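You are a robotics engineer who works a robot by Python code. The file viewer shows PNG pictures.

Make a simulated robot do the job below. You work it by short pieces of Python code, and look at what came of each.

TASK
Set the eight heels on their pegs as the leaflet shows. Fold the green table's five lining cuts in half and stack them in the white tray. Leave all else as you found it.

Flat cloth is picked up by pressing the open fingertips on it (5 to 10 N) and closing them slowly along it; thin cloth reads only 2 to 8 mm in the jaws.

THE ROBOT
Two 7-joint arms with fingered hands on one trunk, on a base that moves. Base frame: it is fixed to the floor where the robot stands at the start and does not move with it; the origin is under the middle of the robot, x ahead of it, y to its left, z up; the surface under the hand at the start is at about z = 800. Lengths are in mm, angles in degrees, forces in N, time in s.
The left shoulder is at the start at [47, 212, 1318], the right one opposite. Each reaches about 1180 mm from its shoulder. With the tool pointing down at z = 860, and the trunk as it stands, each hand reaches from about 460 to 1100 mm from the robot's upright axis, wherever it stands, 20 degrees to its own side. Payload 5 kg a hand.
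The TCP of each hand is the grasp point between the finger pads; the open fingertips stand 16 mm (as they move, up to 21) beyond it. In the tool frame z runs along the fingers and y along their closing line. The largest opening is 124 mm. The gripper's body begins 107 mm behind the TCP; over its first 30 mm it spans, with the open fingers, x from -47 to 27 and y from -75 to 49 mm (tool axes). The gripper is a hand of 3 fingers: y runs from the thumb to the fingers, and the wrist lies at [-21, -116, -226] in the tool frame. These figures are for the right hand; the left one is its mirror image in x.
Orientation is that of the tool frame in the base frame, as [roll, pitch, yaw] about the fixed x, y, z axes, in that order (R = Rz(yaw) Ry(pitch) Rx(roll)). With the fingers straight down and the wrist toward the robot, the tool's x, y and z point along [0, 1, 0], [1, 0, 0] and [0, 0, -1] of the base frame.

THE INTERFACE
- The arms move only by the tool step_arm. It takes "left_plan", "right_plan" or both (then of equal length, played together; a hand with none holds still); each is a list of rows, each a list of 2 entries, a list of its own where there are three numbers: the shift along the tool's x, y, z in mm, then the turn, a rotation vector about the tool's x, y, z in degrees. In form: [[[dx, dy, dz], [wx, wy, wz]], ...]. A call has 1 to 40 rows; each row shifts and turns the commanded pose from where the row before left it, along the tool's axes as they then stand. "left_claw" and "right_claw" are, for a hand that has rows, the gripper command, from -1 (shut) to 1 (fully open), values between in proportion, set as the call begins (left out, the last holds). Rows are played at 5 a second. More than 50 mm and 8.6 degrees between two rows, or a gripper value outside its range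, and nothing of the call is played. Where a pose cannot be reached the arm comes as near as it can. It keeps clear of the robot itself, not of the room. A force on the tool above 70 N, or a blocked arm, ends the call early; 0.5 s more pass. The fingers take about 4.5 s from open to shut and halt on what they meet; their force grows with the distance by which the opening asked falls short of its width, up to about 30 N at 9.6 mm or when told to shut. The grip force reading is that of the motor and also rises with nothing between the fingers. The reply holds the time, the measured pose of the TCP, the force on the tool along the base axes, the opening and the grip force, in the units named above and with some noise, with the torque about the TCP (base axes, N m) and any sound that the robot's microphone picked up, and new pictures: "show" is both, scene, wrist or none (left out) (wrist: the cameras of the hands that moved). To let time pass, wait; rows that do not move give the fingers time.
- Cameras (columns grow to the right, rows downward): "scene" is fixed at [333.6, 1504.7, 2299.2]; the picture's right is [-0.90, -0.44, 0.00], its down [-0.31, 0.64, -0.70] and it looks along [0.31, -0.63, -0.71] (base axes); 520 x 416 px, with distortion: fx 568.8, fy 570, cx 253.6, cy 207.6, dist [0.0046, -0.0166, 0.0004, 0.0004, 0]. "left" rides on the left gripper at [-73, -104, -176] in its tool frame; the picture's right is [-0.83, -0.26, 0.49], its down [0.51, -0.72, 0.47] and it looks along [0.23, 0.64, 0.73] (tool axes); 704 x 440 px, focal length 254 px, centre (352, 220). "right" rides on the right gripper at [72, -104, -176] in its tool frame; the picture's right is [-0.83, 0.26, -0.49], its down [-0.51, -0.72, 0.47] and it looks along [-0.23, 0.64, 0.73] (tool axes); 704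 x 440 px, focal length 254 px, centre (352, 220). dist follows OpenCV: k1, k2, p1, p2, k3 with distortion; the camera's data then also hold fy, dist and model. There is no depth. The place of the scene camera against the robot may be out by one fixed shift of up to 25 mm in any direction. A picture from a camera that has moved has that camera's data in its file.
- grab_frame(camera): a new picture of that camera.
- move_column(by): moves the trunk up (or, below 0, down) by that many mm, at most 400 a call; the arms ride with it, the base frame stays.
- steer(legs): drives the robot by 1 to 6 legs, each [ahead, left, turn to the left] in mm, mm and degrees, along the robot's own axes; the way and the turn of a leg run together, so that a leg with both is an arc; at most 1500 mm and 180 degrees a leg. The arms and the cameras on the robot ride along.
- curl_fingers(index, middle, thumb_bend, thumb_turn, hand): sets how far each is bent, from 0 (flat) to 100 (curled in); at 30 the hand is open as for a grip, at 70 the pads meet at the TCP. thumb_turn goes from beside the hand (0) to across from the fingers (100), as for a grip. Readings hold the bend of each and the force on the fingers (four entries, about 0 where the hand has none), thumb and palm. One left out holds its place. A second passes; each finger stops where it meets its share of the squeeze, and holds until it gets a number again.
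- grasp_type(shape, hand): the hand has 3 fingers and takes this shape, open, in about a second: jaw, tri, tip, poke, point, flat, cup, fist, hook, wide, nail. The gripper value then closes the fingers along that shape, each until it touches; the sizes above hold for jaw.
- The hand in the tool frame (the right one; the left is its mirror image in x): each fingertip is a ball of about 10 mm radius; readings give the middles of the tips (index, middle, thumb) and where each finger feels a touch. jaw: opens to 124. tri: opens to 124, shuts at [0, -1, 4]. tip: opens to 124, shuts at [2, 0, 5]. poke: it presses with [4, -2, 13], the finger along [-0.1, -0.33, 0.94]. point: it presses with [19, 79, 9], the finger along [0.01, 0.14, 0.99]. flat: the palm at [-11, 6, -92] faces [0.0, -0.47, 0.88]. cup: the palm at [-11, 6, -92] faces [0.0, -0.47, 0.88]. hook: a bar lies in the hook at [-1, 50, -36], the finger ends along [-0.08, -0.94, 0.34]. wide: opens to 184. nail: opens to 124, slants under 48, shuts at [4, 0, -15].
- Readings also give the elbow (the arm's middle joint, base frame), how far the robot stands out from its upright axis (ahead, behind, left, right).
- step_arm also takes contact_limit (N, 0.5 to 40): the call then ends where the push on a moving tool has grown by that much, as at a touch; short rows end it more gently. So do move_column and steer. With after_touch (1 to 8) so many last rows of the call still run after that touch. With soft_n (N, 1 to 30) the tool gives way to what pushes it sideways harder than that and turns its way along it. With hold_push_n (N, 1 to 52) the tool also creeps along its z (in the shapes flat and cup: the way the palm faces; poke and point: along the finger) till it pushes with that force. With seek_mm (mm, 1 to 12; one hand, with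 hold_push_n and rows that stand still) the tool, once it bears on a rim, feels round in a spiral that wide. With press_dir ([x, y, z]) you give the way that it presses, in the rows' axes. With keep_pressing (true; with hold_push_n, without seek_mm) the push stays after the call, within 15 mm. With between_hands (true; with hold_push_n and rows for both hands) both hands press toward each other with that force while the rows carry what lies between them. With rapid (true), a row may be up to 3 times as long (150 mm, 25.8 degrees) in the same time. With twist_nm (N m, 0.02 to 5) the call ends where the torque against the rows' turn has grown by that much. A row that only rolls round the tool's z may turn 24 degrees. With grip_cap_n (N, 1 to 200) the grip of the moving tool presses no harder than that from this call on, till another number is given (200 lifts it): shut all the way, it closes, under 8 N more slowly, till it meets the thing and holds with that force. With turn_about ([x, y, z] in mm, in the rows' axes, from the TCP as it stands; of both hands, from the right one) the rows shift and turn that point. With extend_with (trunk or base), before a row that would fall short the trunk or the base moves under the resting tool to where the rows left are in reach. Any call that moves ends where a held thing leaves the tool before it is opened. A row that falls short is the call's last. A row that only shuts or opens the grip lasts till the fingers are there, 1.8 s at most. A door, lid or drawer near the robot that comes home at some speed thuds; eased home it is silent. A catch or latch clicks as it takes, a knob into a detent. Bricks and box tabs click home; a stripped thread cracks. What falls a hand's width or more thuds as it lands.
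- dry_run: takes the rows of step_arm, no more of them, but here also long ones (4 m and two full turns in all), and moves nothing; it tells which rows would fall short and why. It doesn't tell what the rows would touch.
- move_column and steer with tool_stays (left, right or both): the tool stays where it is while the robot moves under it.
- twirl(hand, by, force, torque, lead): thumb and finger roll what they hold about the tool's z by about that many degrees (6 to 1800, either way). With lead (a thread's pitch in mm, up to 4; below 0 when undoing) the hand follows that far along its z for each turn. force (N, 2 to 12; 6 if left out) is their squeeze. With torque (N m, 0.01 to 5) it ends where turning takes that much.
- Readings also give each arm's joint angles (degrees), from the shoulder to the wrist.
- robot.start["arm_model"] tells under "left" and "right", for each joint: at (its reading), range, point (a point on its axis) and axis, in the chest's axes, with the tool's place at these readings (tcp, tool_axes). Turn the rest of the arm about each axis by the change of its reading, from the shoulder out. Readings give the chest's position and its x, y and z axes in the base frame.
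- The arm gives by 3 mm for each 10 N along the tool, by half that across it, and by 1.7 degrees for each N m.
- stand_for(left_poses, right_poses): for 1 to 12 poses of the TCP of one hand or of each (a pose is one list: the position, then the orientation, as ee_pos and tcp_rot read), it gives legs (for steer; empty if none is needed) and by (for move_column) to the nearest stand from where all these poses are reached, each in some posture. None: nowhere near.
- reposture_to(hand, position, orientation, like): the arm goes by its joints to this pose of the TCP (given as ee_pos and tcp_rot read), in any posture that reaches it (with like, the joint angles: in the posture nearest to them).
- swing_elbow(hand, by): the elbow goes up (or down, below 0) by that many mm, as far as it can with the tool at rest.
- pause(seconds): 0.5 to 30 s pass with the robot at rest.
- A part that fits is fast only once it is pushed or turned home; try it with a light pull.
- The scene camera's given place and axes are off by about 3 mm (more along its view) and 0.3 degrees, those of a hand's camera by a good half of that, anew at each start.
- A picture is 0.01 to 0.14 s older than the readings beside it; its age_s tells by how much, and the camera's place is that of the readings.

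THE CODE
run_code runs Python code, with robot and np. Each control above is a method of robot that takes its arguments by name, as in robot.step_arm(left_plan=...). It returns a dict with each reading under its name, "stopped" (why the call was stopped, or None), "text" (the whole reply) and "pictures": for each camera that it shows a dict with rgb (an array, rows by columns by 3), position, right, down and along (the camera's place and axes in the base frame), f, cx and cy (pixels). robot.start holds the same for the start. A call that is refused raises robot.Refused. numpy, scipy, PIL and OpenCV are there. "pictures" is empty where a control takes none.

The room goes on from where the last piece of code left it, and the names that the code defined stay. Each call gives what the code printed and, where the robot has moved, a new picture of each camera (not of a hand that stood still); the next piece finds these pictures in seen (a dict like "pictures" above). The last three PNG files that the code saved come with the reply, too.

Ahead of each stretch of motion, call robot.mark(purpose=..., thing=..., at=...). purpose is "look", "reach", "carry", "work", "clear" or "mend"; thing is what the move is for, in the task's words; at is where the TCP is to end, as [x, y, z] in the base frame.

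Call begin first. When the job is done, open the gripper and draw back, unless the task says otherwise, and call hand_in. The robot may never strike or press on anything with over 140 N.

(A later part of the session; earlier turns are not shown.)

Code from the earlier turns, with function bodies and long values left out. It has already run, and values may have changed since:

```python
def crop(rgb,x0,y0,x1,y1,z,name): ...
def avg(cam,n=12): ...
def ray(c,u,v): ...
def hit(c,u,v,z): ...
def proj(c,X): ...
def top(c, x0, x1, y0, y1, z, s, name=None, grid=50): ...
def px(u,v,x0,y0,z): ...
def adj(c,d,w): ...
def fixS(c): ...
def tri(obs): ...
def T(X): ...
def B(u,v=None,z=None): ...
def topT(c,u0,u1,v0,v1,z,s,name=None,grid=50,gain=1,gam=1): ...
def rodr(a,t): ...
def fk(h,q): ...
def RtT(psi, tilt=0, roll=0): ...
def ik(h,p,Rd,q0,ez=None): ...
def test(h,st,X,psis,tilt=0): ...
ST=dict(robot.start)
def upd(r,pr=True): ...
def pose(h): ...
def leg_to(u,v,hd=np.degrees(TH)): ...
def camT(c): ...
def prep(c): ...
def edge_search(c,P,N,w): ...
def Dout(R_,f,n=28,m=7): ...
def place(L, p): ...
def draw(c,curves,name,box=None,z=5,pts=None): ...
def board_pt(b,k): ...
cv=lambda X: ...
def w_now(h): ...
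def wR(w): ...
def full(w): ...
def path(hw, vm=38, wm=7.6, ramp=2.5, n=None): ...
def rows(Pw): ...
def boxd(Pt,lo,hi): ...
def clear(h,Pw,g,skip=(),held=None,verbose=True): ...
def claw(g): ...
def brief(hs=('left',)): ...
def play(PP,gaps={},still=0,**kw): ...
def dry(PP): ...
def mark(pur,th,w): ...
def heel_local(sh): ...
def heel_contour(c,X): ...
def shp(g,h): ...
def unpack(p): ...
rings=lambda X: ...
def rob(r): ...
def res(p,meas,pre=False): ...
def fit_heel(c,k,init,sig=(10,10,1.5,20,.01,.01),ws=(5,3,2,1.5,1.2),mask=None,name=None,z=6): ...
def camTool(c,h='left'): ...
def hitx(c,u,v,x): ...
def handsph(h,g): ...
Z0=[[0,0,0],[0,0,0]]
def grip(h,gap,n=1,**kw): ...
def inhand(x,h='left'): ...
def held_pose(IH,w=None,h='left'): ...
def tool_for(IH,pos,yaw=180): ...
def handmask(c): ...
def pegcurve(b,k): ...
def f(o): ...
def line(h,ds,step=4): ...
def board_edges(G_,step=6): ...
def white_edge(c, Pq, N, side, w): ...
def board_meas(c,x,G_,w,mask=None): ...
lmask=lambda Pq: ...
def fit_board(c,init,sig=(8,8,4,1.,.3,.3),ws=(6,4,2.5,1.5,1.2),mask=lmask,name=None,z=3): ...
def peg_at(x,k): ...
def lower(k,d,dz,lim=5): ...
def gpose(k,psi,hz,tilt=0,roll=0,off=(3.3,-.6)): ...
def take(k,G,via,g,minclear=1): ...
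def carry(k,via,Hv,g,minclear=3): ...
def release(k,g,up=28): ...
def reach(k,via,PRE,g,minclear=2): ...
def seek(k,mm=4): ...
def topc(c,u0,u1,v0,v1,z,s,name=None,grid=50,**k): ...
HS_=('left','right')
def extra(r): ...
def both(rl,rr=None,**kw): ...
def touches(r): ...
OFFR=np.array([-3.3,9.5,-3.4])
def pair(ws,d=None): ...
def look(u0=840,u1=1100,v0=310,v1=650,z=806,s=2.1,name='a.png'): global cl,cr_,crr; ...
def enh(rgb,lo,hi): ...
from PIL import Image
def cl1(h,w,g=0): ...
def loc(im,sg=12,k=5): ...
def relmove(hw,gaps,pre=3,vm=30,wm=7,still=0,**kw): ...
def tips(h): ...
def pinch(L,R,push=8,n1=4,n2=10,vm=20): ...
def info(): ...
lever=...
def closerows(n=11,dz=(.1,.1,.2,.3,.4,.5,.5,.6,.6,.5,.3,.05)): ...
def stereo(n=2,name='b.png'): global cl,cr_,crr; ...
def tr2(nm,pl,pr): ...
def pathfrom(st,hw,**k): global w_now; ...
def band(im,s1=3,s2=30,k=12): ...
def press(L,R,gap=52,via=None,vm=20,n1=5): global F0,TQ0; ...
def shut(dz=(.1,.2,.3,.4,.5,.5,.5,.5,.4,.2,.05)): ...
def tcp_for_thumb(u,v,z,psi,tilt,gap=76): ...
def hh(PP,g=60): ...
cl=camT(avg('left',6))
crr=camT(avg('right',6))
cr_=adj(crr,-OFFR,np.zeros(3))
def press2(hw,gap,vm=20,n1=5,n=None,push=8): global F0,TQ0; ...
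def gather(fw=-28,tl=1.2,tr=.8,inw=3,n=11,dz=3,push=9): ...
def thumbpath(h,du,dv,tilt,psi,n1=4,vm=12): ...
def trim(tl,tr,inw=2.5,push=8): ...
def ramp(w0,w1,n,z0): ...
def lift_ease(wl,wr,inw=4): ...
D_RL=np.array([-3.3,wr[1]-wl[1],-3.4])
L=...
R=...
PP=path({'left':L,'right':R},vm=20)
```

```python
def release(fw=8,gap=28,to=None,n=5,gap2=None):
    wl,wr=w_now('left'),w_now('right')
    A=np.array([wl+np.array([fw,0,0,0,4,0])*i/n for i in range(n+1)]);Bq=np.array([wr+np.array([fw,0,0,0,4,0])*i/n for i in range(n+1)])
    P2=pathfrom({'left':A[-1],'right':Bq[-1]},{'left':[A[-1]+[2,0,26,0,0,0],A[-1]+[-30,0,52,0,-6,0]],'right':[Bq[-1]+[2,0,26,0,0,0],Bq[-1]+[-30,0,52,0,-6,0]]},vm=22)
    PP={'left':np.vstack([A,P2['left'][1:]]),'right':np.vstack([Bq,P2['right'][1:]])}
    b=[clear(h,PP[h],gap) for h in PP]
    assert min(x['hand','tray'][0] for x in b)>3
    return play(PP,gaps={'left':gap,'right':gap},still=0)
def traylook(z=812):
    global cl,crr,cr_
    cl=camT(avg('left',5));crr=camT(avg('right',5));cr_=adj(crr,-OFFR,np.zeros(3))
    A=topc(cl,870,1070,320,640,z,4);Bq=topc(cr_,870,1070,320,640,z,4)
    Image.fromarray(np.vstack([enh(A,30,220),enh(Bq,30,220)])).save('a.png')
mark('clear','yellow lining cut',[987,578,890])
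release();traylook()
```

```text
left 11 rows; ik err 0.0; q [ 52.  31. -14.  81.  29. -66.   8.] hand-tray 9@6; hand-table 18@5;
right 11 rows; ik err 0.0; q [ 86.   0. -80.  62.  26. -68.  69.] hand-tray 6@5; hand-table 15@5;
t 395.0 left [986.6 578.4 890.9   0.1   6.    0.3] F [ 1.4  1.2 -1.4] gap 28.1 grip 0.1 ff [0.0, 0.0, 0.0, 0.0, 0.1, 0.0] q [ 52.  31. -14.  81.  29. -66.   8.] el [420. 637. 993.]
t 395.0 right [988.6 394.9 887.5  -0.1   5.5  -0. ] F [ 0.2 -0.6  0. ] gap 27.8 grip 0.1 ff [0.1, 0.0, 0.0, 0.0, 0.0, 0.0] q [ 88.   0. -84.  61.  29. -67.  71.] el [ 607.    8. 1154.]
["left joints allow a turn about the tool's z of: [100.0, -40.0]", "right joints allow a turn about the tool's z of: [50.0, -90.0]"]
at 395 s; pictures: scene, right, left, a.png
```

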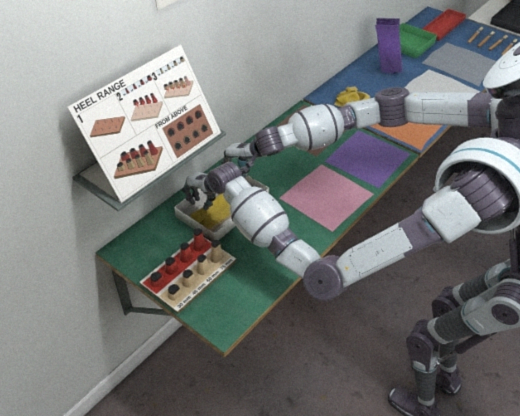

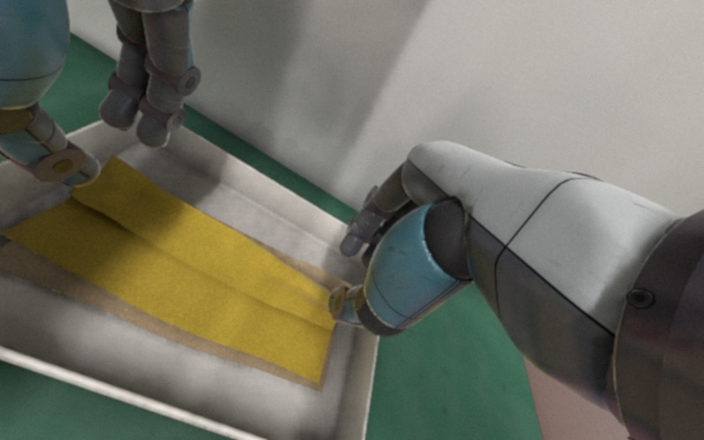

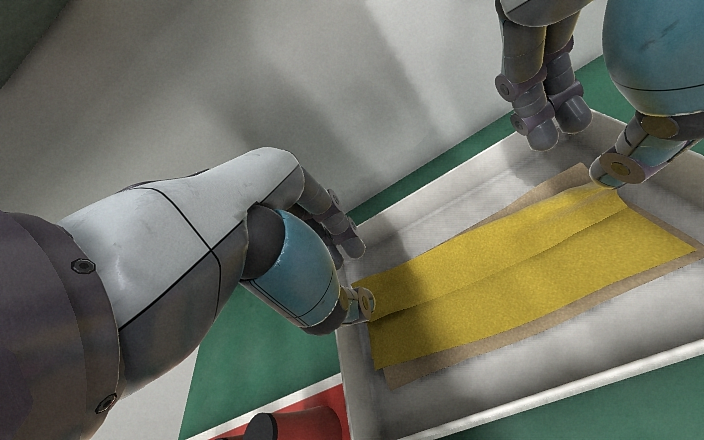

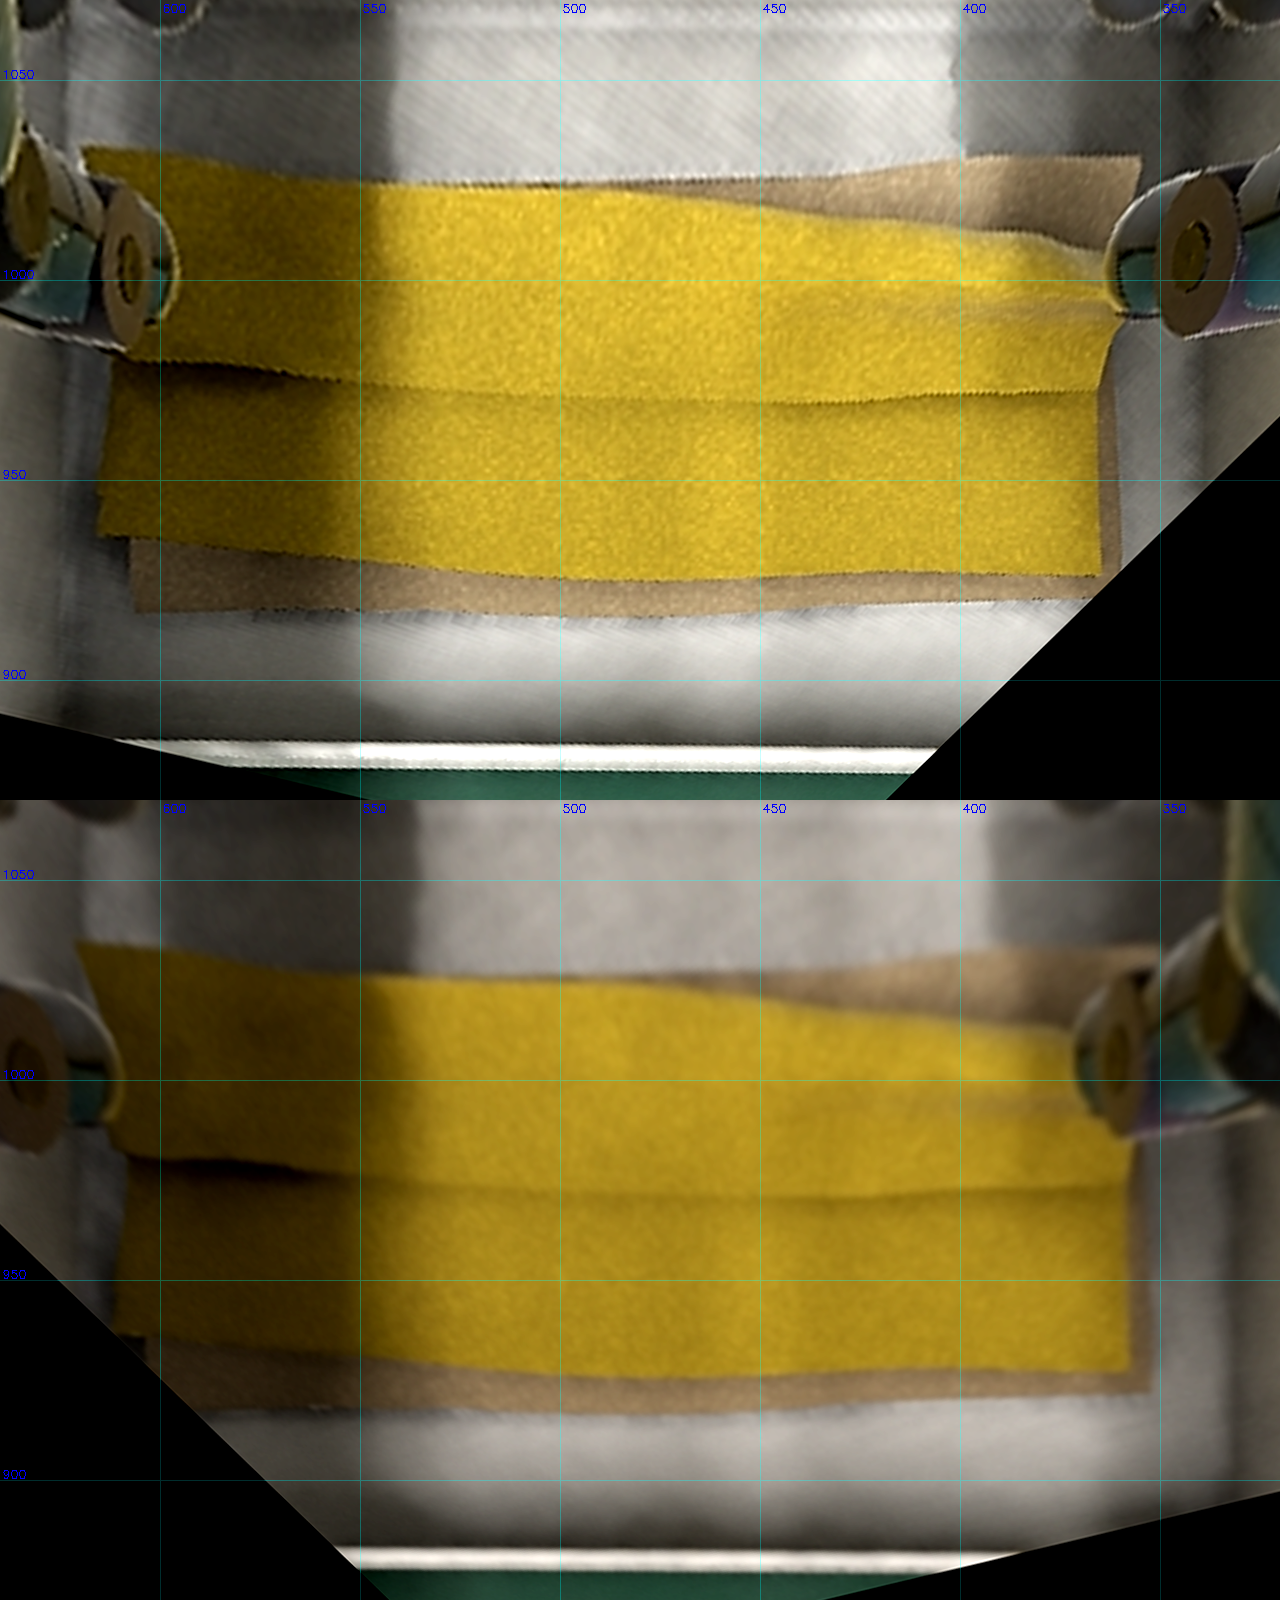

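```python
mark('mend','yellow lining cut',[983,574,823])
for h in HS_:
    r=upd(robot.curl_fingers(index=74,middle=74,thumb_bend=56,hand=h))
info();print(ST['left_bend'],ST['right_bend'])
PP=path({'left':[[982,574,850,0,2,0],[982,574,829,0,1,0]],'right':[[974,392,846.6,0,2,0],[974,392,825.6,0,.7,0]]},vm=20)
for h in PP: clear(h,PP[h],44)
play(PP)
TQ0={h:T(np.array(ST[h+'_torque'],float)) for h in HS_};F0={h:T(np.array(ST[h+'_contact_force'],float)) for h in HS_}
both([Z0]*6,hold_push_n=6);print('lever',lever('left'),lever('right'));info()
traylook()
```

```text
left tips [[-7.5, -1.7, -1.7], [13.8, 0.0, -3.2], [0.7, -31.6, 4.8]] torque [-0.19  0.03 -0.14]
right tips [[8.1, -0.7, -1.8], [-15.0, 0.6, -4.6], [-0.7, -32.7, 3.8]] torque [0.08 0.03 0.06]
[74.0, 74.0, 60.0, 100.0] [74.0, 74.0, 60.0, 100.0]
left 6 rows; ik err 0.0; q [ 52.  29. -16.  74.  29. -65.   7.] hand-table 12@6; hand-tray 24@6;
right 6 rows; ik err 0.0; q [ 85.  -1. -85.  57.  32. -64.  69.] hand-table 9@6; hand-tray 29@6;
t 399.2 left [981.3 574.  829.5   0.2   1.1  -0.2] F [ 1.3  1.3 -1.7] gap 17.7 grip 0.1 ff [0.1, 0.1, 0.0, 0.0, 0.0, 0.1] q [ 52.  29. -16.  75.  29. -65.   7.] el [424. 623. 986.]
t 399.2 right [974.1 392.1 825.5  -0.    1.1   0.2] F [ 0.2 -0.4 -0.1] gap 18.0 grip 0.1 ff [0.0, 0.0, 0.0, 0.0, 0.0, 0.0] q [ 84.  -1. -84.  57.  30. -64.  69.] el [ 594.   19. 1125.]
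["left joints allow a turn about the tool's z of: [80.0, -40.0]", "right joints allow a turn about the tool's z of: [40.0, -80.0]"]
t 401.0 left [980.8 573.4 820.1   0.2   0.6  -0.1] F [1.6 1.2 6.3] gap 17.1 grip 0.1 ff [0.1, 0.1, 0.0, 0.0, 0.0, 0.0] q [ 52.  28. -16.  73.  29. -64.   7.] el [425. 620. 986.]
t 401.0 right [972.9 392.3 818.6  -0.    0.8   0.2] F [ 0.2 -0.5  6.8] gap 17.1 grip 0.1 ff [0.1, 0.0, 0.1, 0.0, 0.0, 0.1] q [ 84.  -1. -84.  56.  30. -64.  68.] el [ 593.   23. 1122.]
lever [  8.  -41.6   6.1] [  6.9 -38.7  -0.9]
left tips [[-7.5, -1.7, -1.7], [13.8, 0.0, -3.2], [1.2, -31.0, 2.5]] torque [-0.18  0.4  -0.14]
right tips [[8.4, -2.0, -1.9], [-15.0, -0.7, -4.0], [-0.5, -31.3, 3.3]] torque [0.06 0.28 0.04]
at 401 s; pictures: scene, right, left, a.png
```

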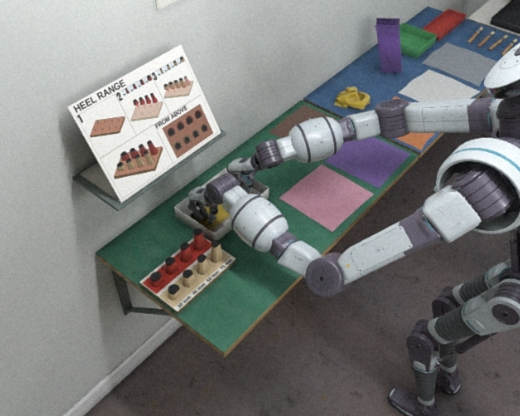

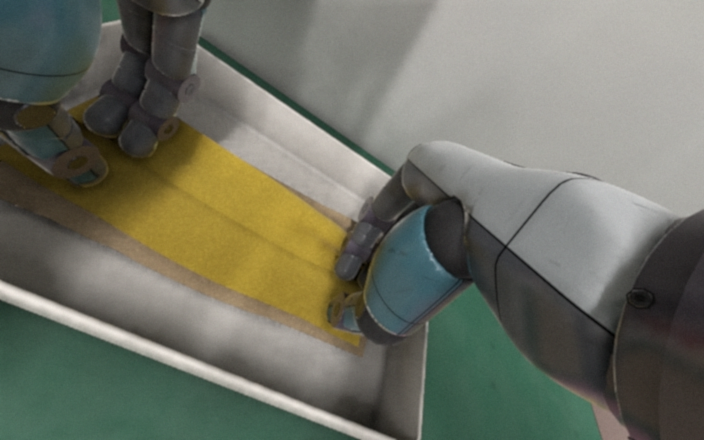

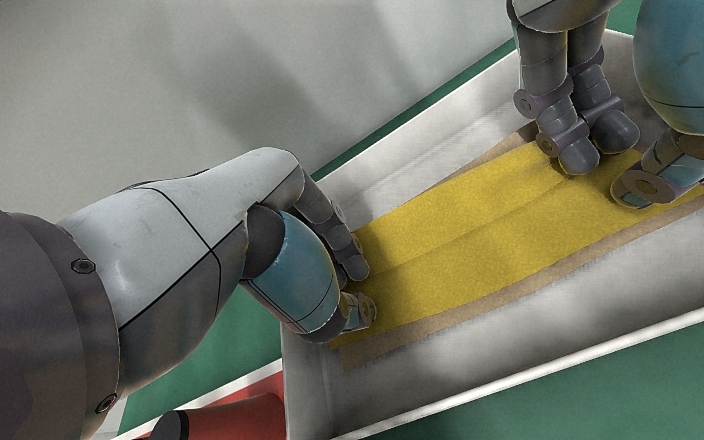

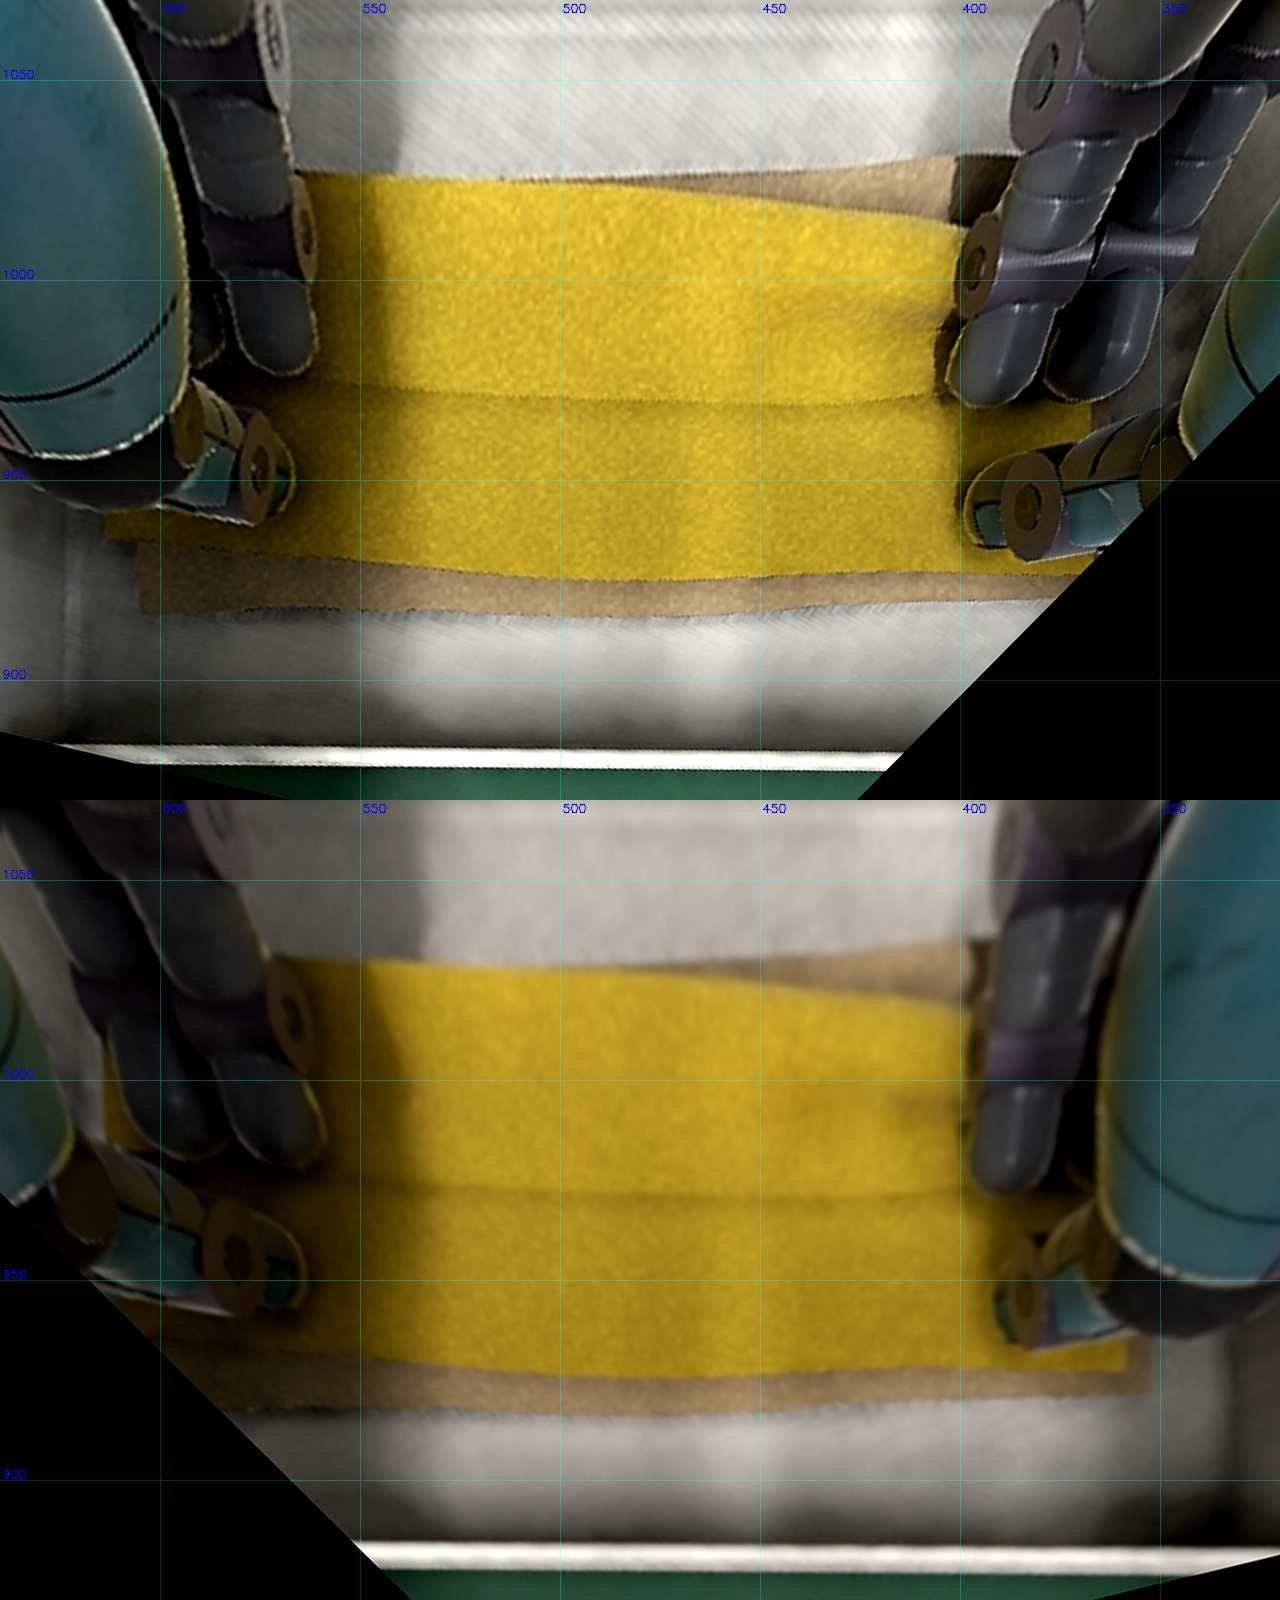

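```python
mark('work','yellow lining cut',[981,574,820])
for h in HS_:
    r=upd(robot.curl_fingers(index=58,middle=58,hand=h));brief([h]);print(lever(h))
info();traylook()
```

```text
t 402.3 left [981.1 573.6 820.7   0.2   1.1  -0.2] F [-0.2  0.9  6.9] gap 40.0 grip 0.0 ff [0.1, 0.0, 0.0, 0.0, 0.0, 0.1] q [ 52.  28. -16.  74.  29. -64.   7.] el [424. 621. 985.]
[ 8.6 -7.7  6.4]
t 403.7 right [973.1 392.2 819.2  -0.    1.2   0.2] F [-1.3 -0.3  6.2] gap 42.3 grip 0.1 ff [0.1, 0.1, 0.0, 0.1, 0.1, 0.1] q [ 84.  -1. -84.  56.  30. -63.  68.] el [ 592.   23. 1121.]
[ 6.3 -8.1 -0.4]
left tips [[-7.9, 26.1, 4.3], [15.1, 27.0, 3.6], [0.8, -30.3, 3.0]] torque [-0.2   0.09 -0.14]
right tips [[7.1, 26.4, 4.6], [-16.4, 28.7, 4.5], [-1.0, -30.3, 3.7]] torque [0.07 0.07 0.07]
at 404 s; pictures: scene, right, left, a.png
```

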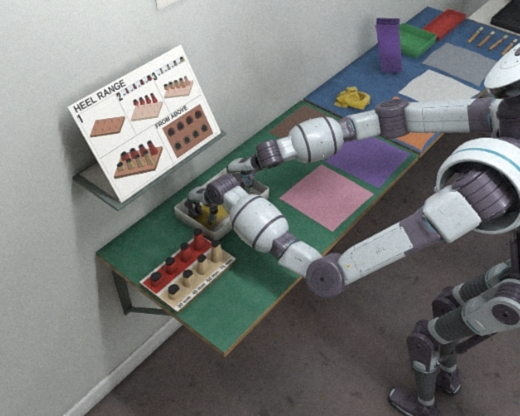

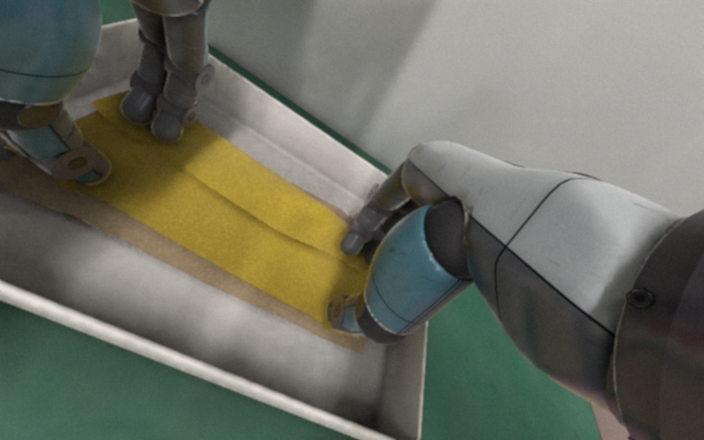

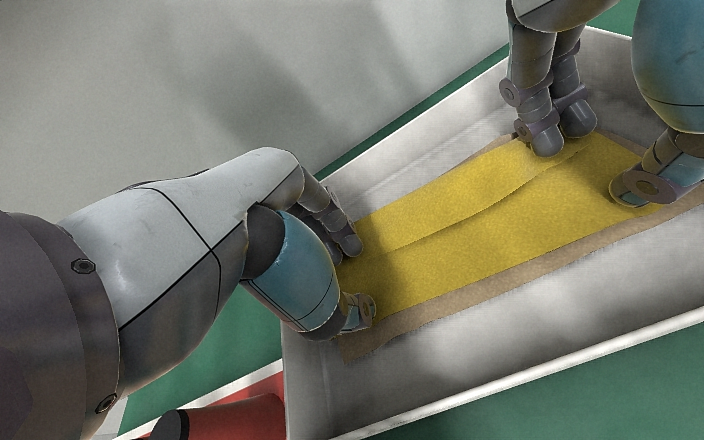

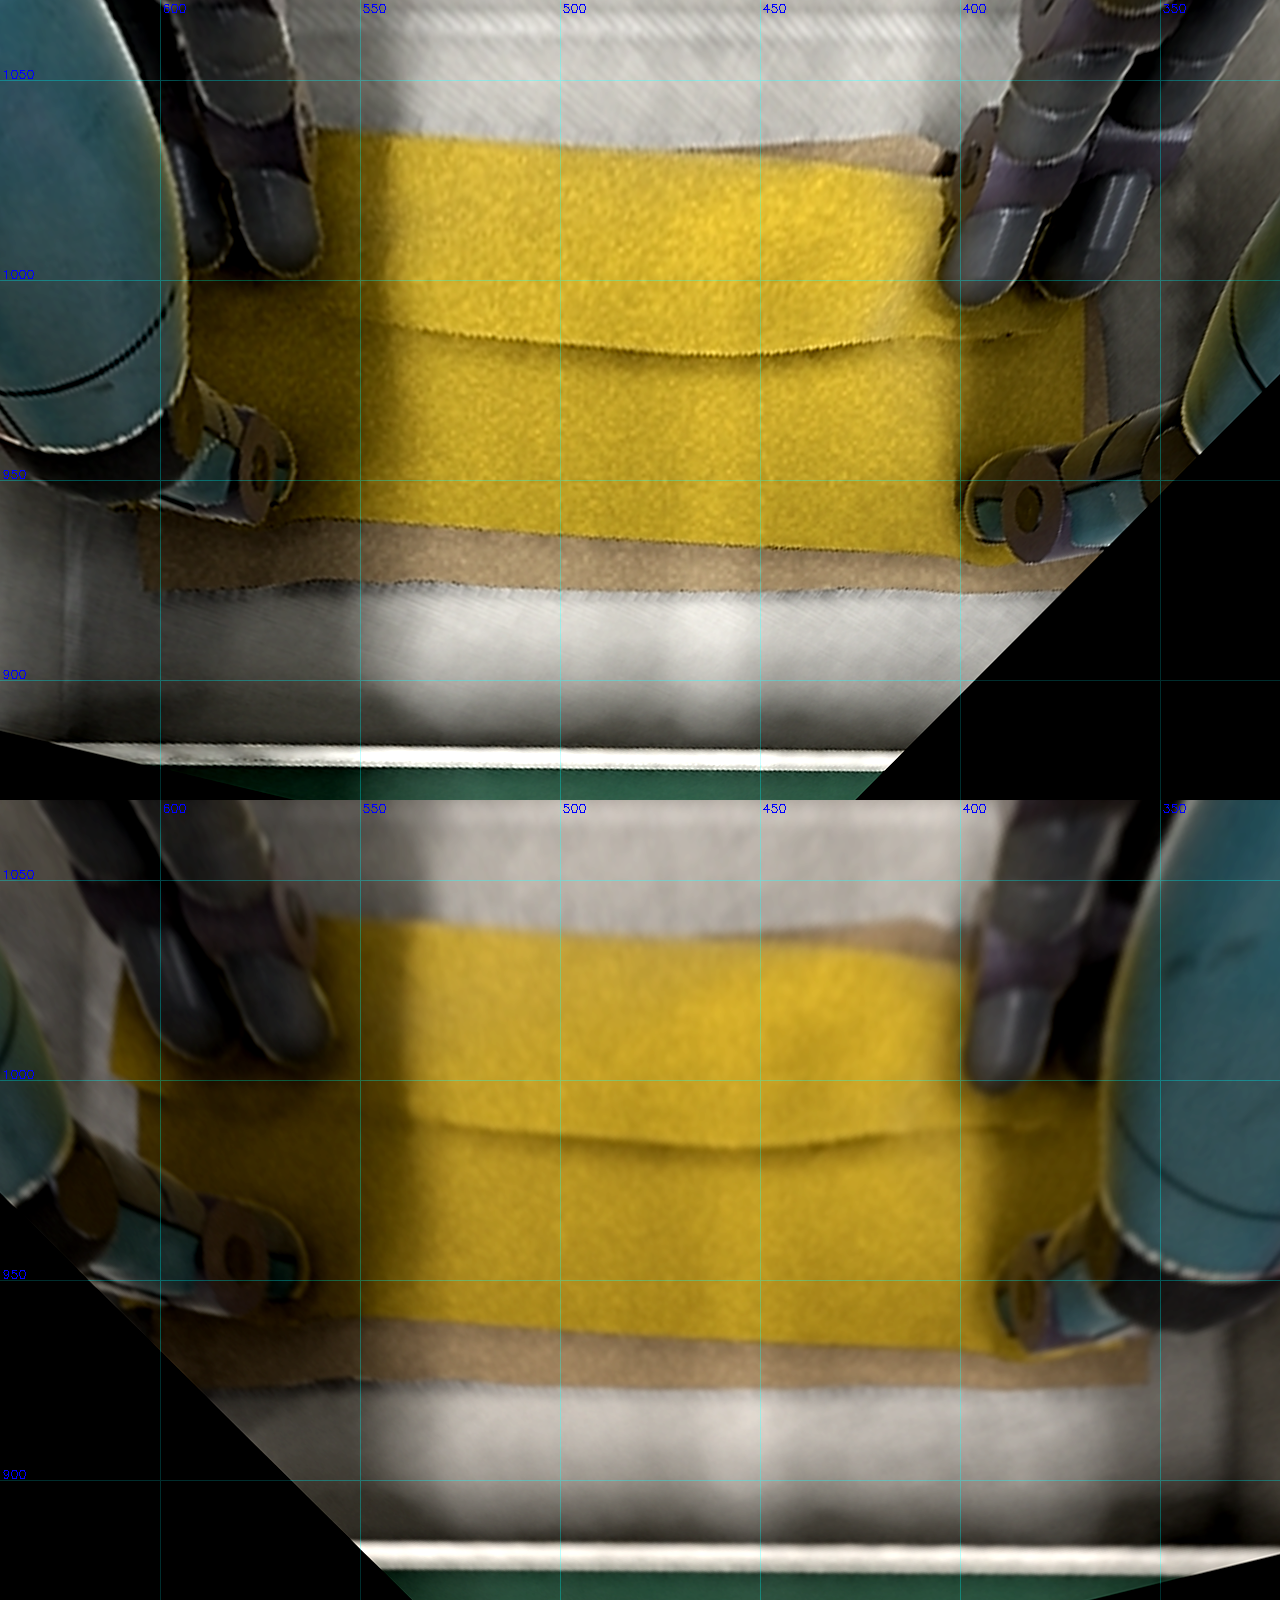

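```python
both([Z0]*3,hold_push_n=11);print('lever',lever('left'),lever('right'))
mark('work','yellow lining cut',[981,574,820])
for h in HS_:
    r=upd(robot.curl_fingers(thumb_bend=42,hand=h));brief([h]);print(lever(h))
info();traylook()
```

```text
t 404.5 left [980.9 573.6 820.5   0.2   1.2  -0.1] F [-0.1  0.9 11.4] gap 40.9 grip 0.0 ff [0.0, 0.1, 0.0, 0.0, 0.1, 0.0] q [ 52.  28. -16.  73.  29. -63.   7.] el [424. 621. 985.]
t 404.5 right [973.1 392.3 819.   -0.    1.3   0.3] F [-1.6 -0.3 10.4] gap 42.3 grip 0.1 ff [0.0, 0.0, 0.0, 0.1, 0.0, 0.0] q [ 83.  -1. -84.  56.  30. -63.  68.] el [ 592.   24. 1121.]
lever [13.1 -8.   3.5] [ 10.5 -12.4  -5.2]
t 405.6 left [980.8 573.2 819.8   0.2   1.7  -0.1] F [-0.3  1.2  9.8] gap 65.2 grip 0.0 ff [0.1, 0.0, 0.1, 0.0, 0.0, 0.0] q [ 52.  28. -16.  74.  29. -63.   7.] el [422. 621. 983.]
[11.5 23.   1.4]
t 406.6 right [973.2 392.5 818.6   0.1   1.5   0. ] F [-1.6 -0.1  9. ] gap 66.1 grip 0.0 ff [0.0, 0.0, 0.0, 0.0, 0.0, 0.1] q [ 83.  -1. -84.  56.  30. -63.  69.] el [ 592.   24. 1121.]
[ 9.1 23.7 -4.1]
left tips [[-7.9, 26.1, 4.3], [15.7, 28.4, 3.9], [4.1, -52.6, 2.9]] torque [-0.18 -0.18 -0.14]
right tips [[7.1, 26.4, 4.6], [-16.4, 28.7, 4.5], [-3.4, -55.0, 4.3]] torque [ 0.03 -0.2   0.03]
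at 407 s; pictures: scene, right, left, a.png
```

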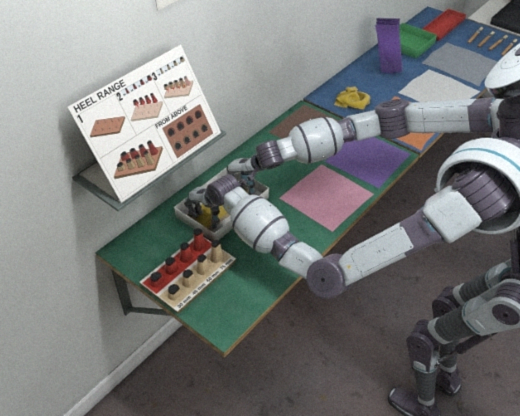

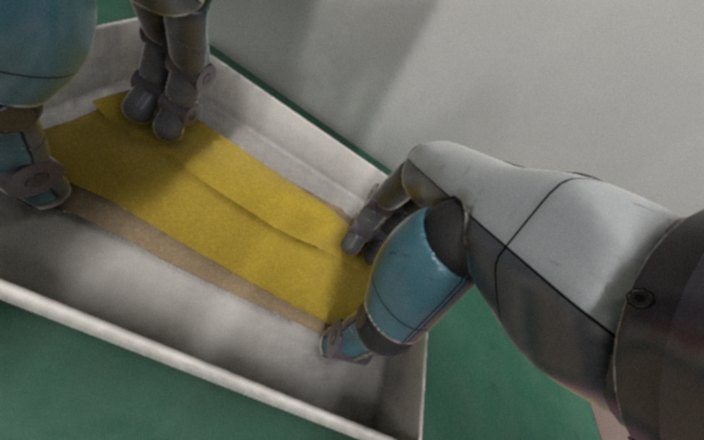

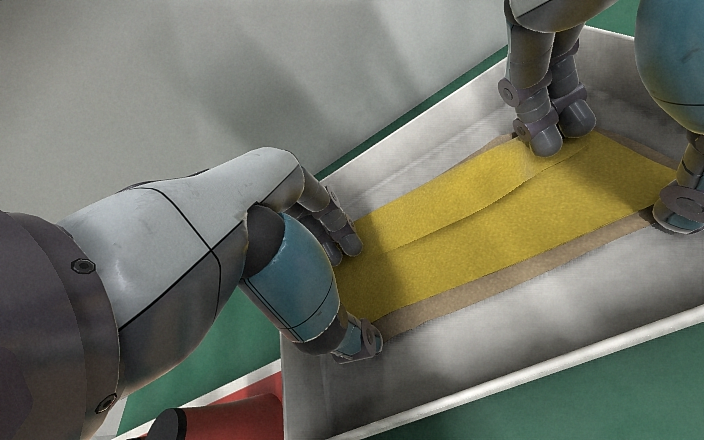

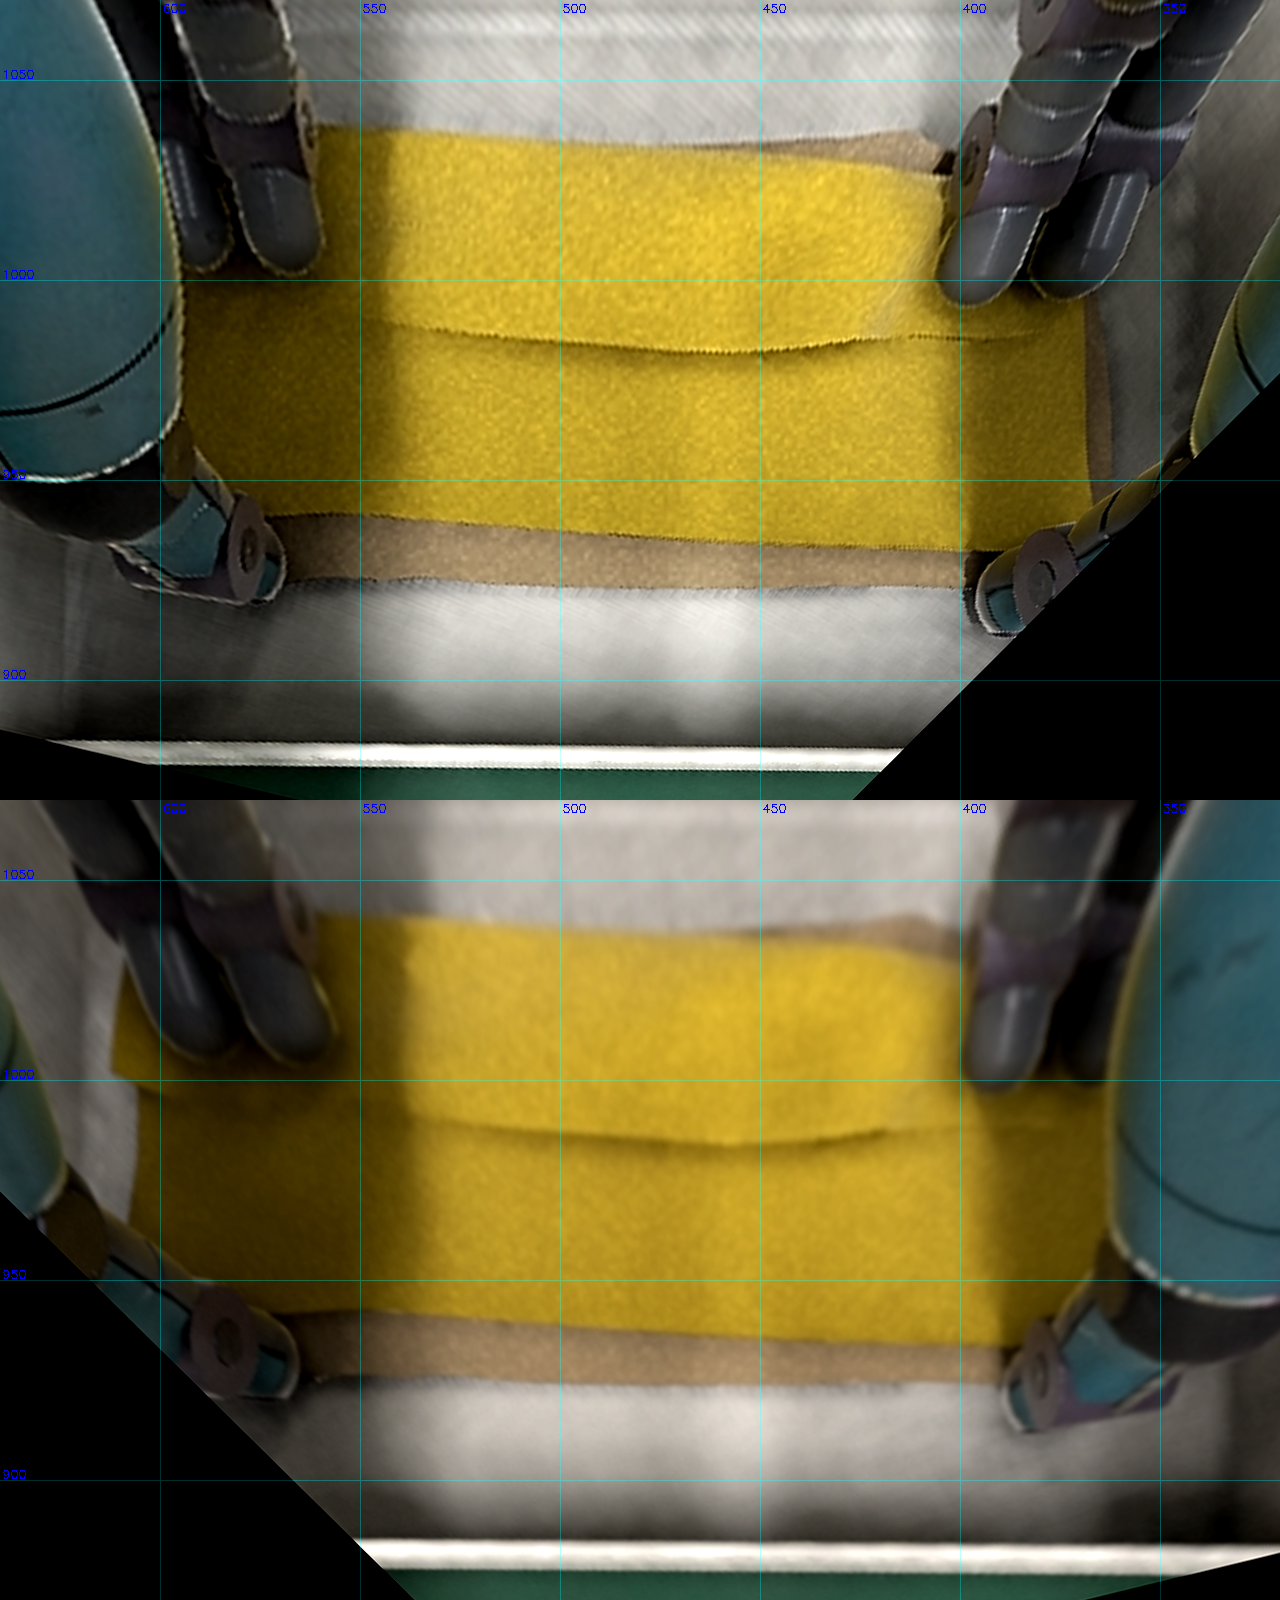

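```python
print(D_RL,Z0,OFFR)
traylook(); stereo(3)
sc=avg('scene',10); crop(sc['rgb'],100,60,420,330,4,'c.png')
```

```text
[  -3.3       -180.2402182   -3.4      ] [[0, 0, 0], [0, 0, 0]] [-3.3  9.5 -3.4]
at 407 s; pictures: a.png, b.png, c.png
```

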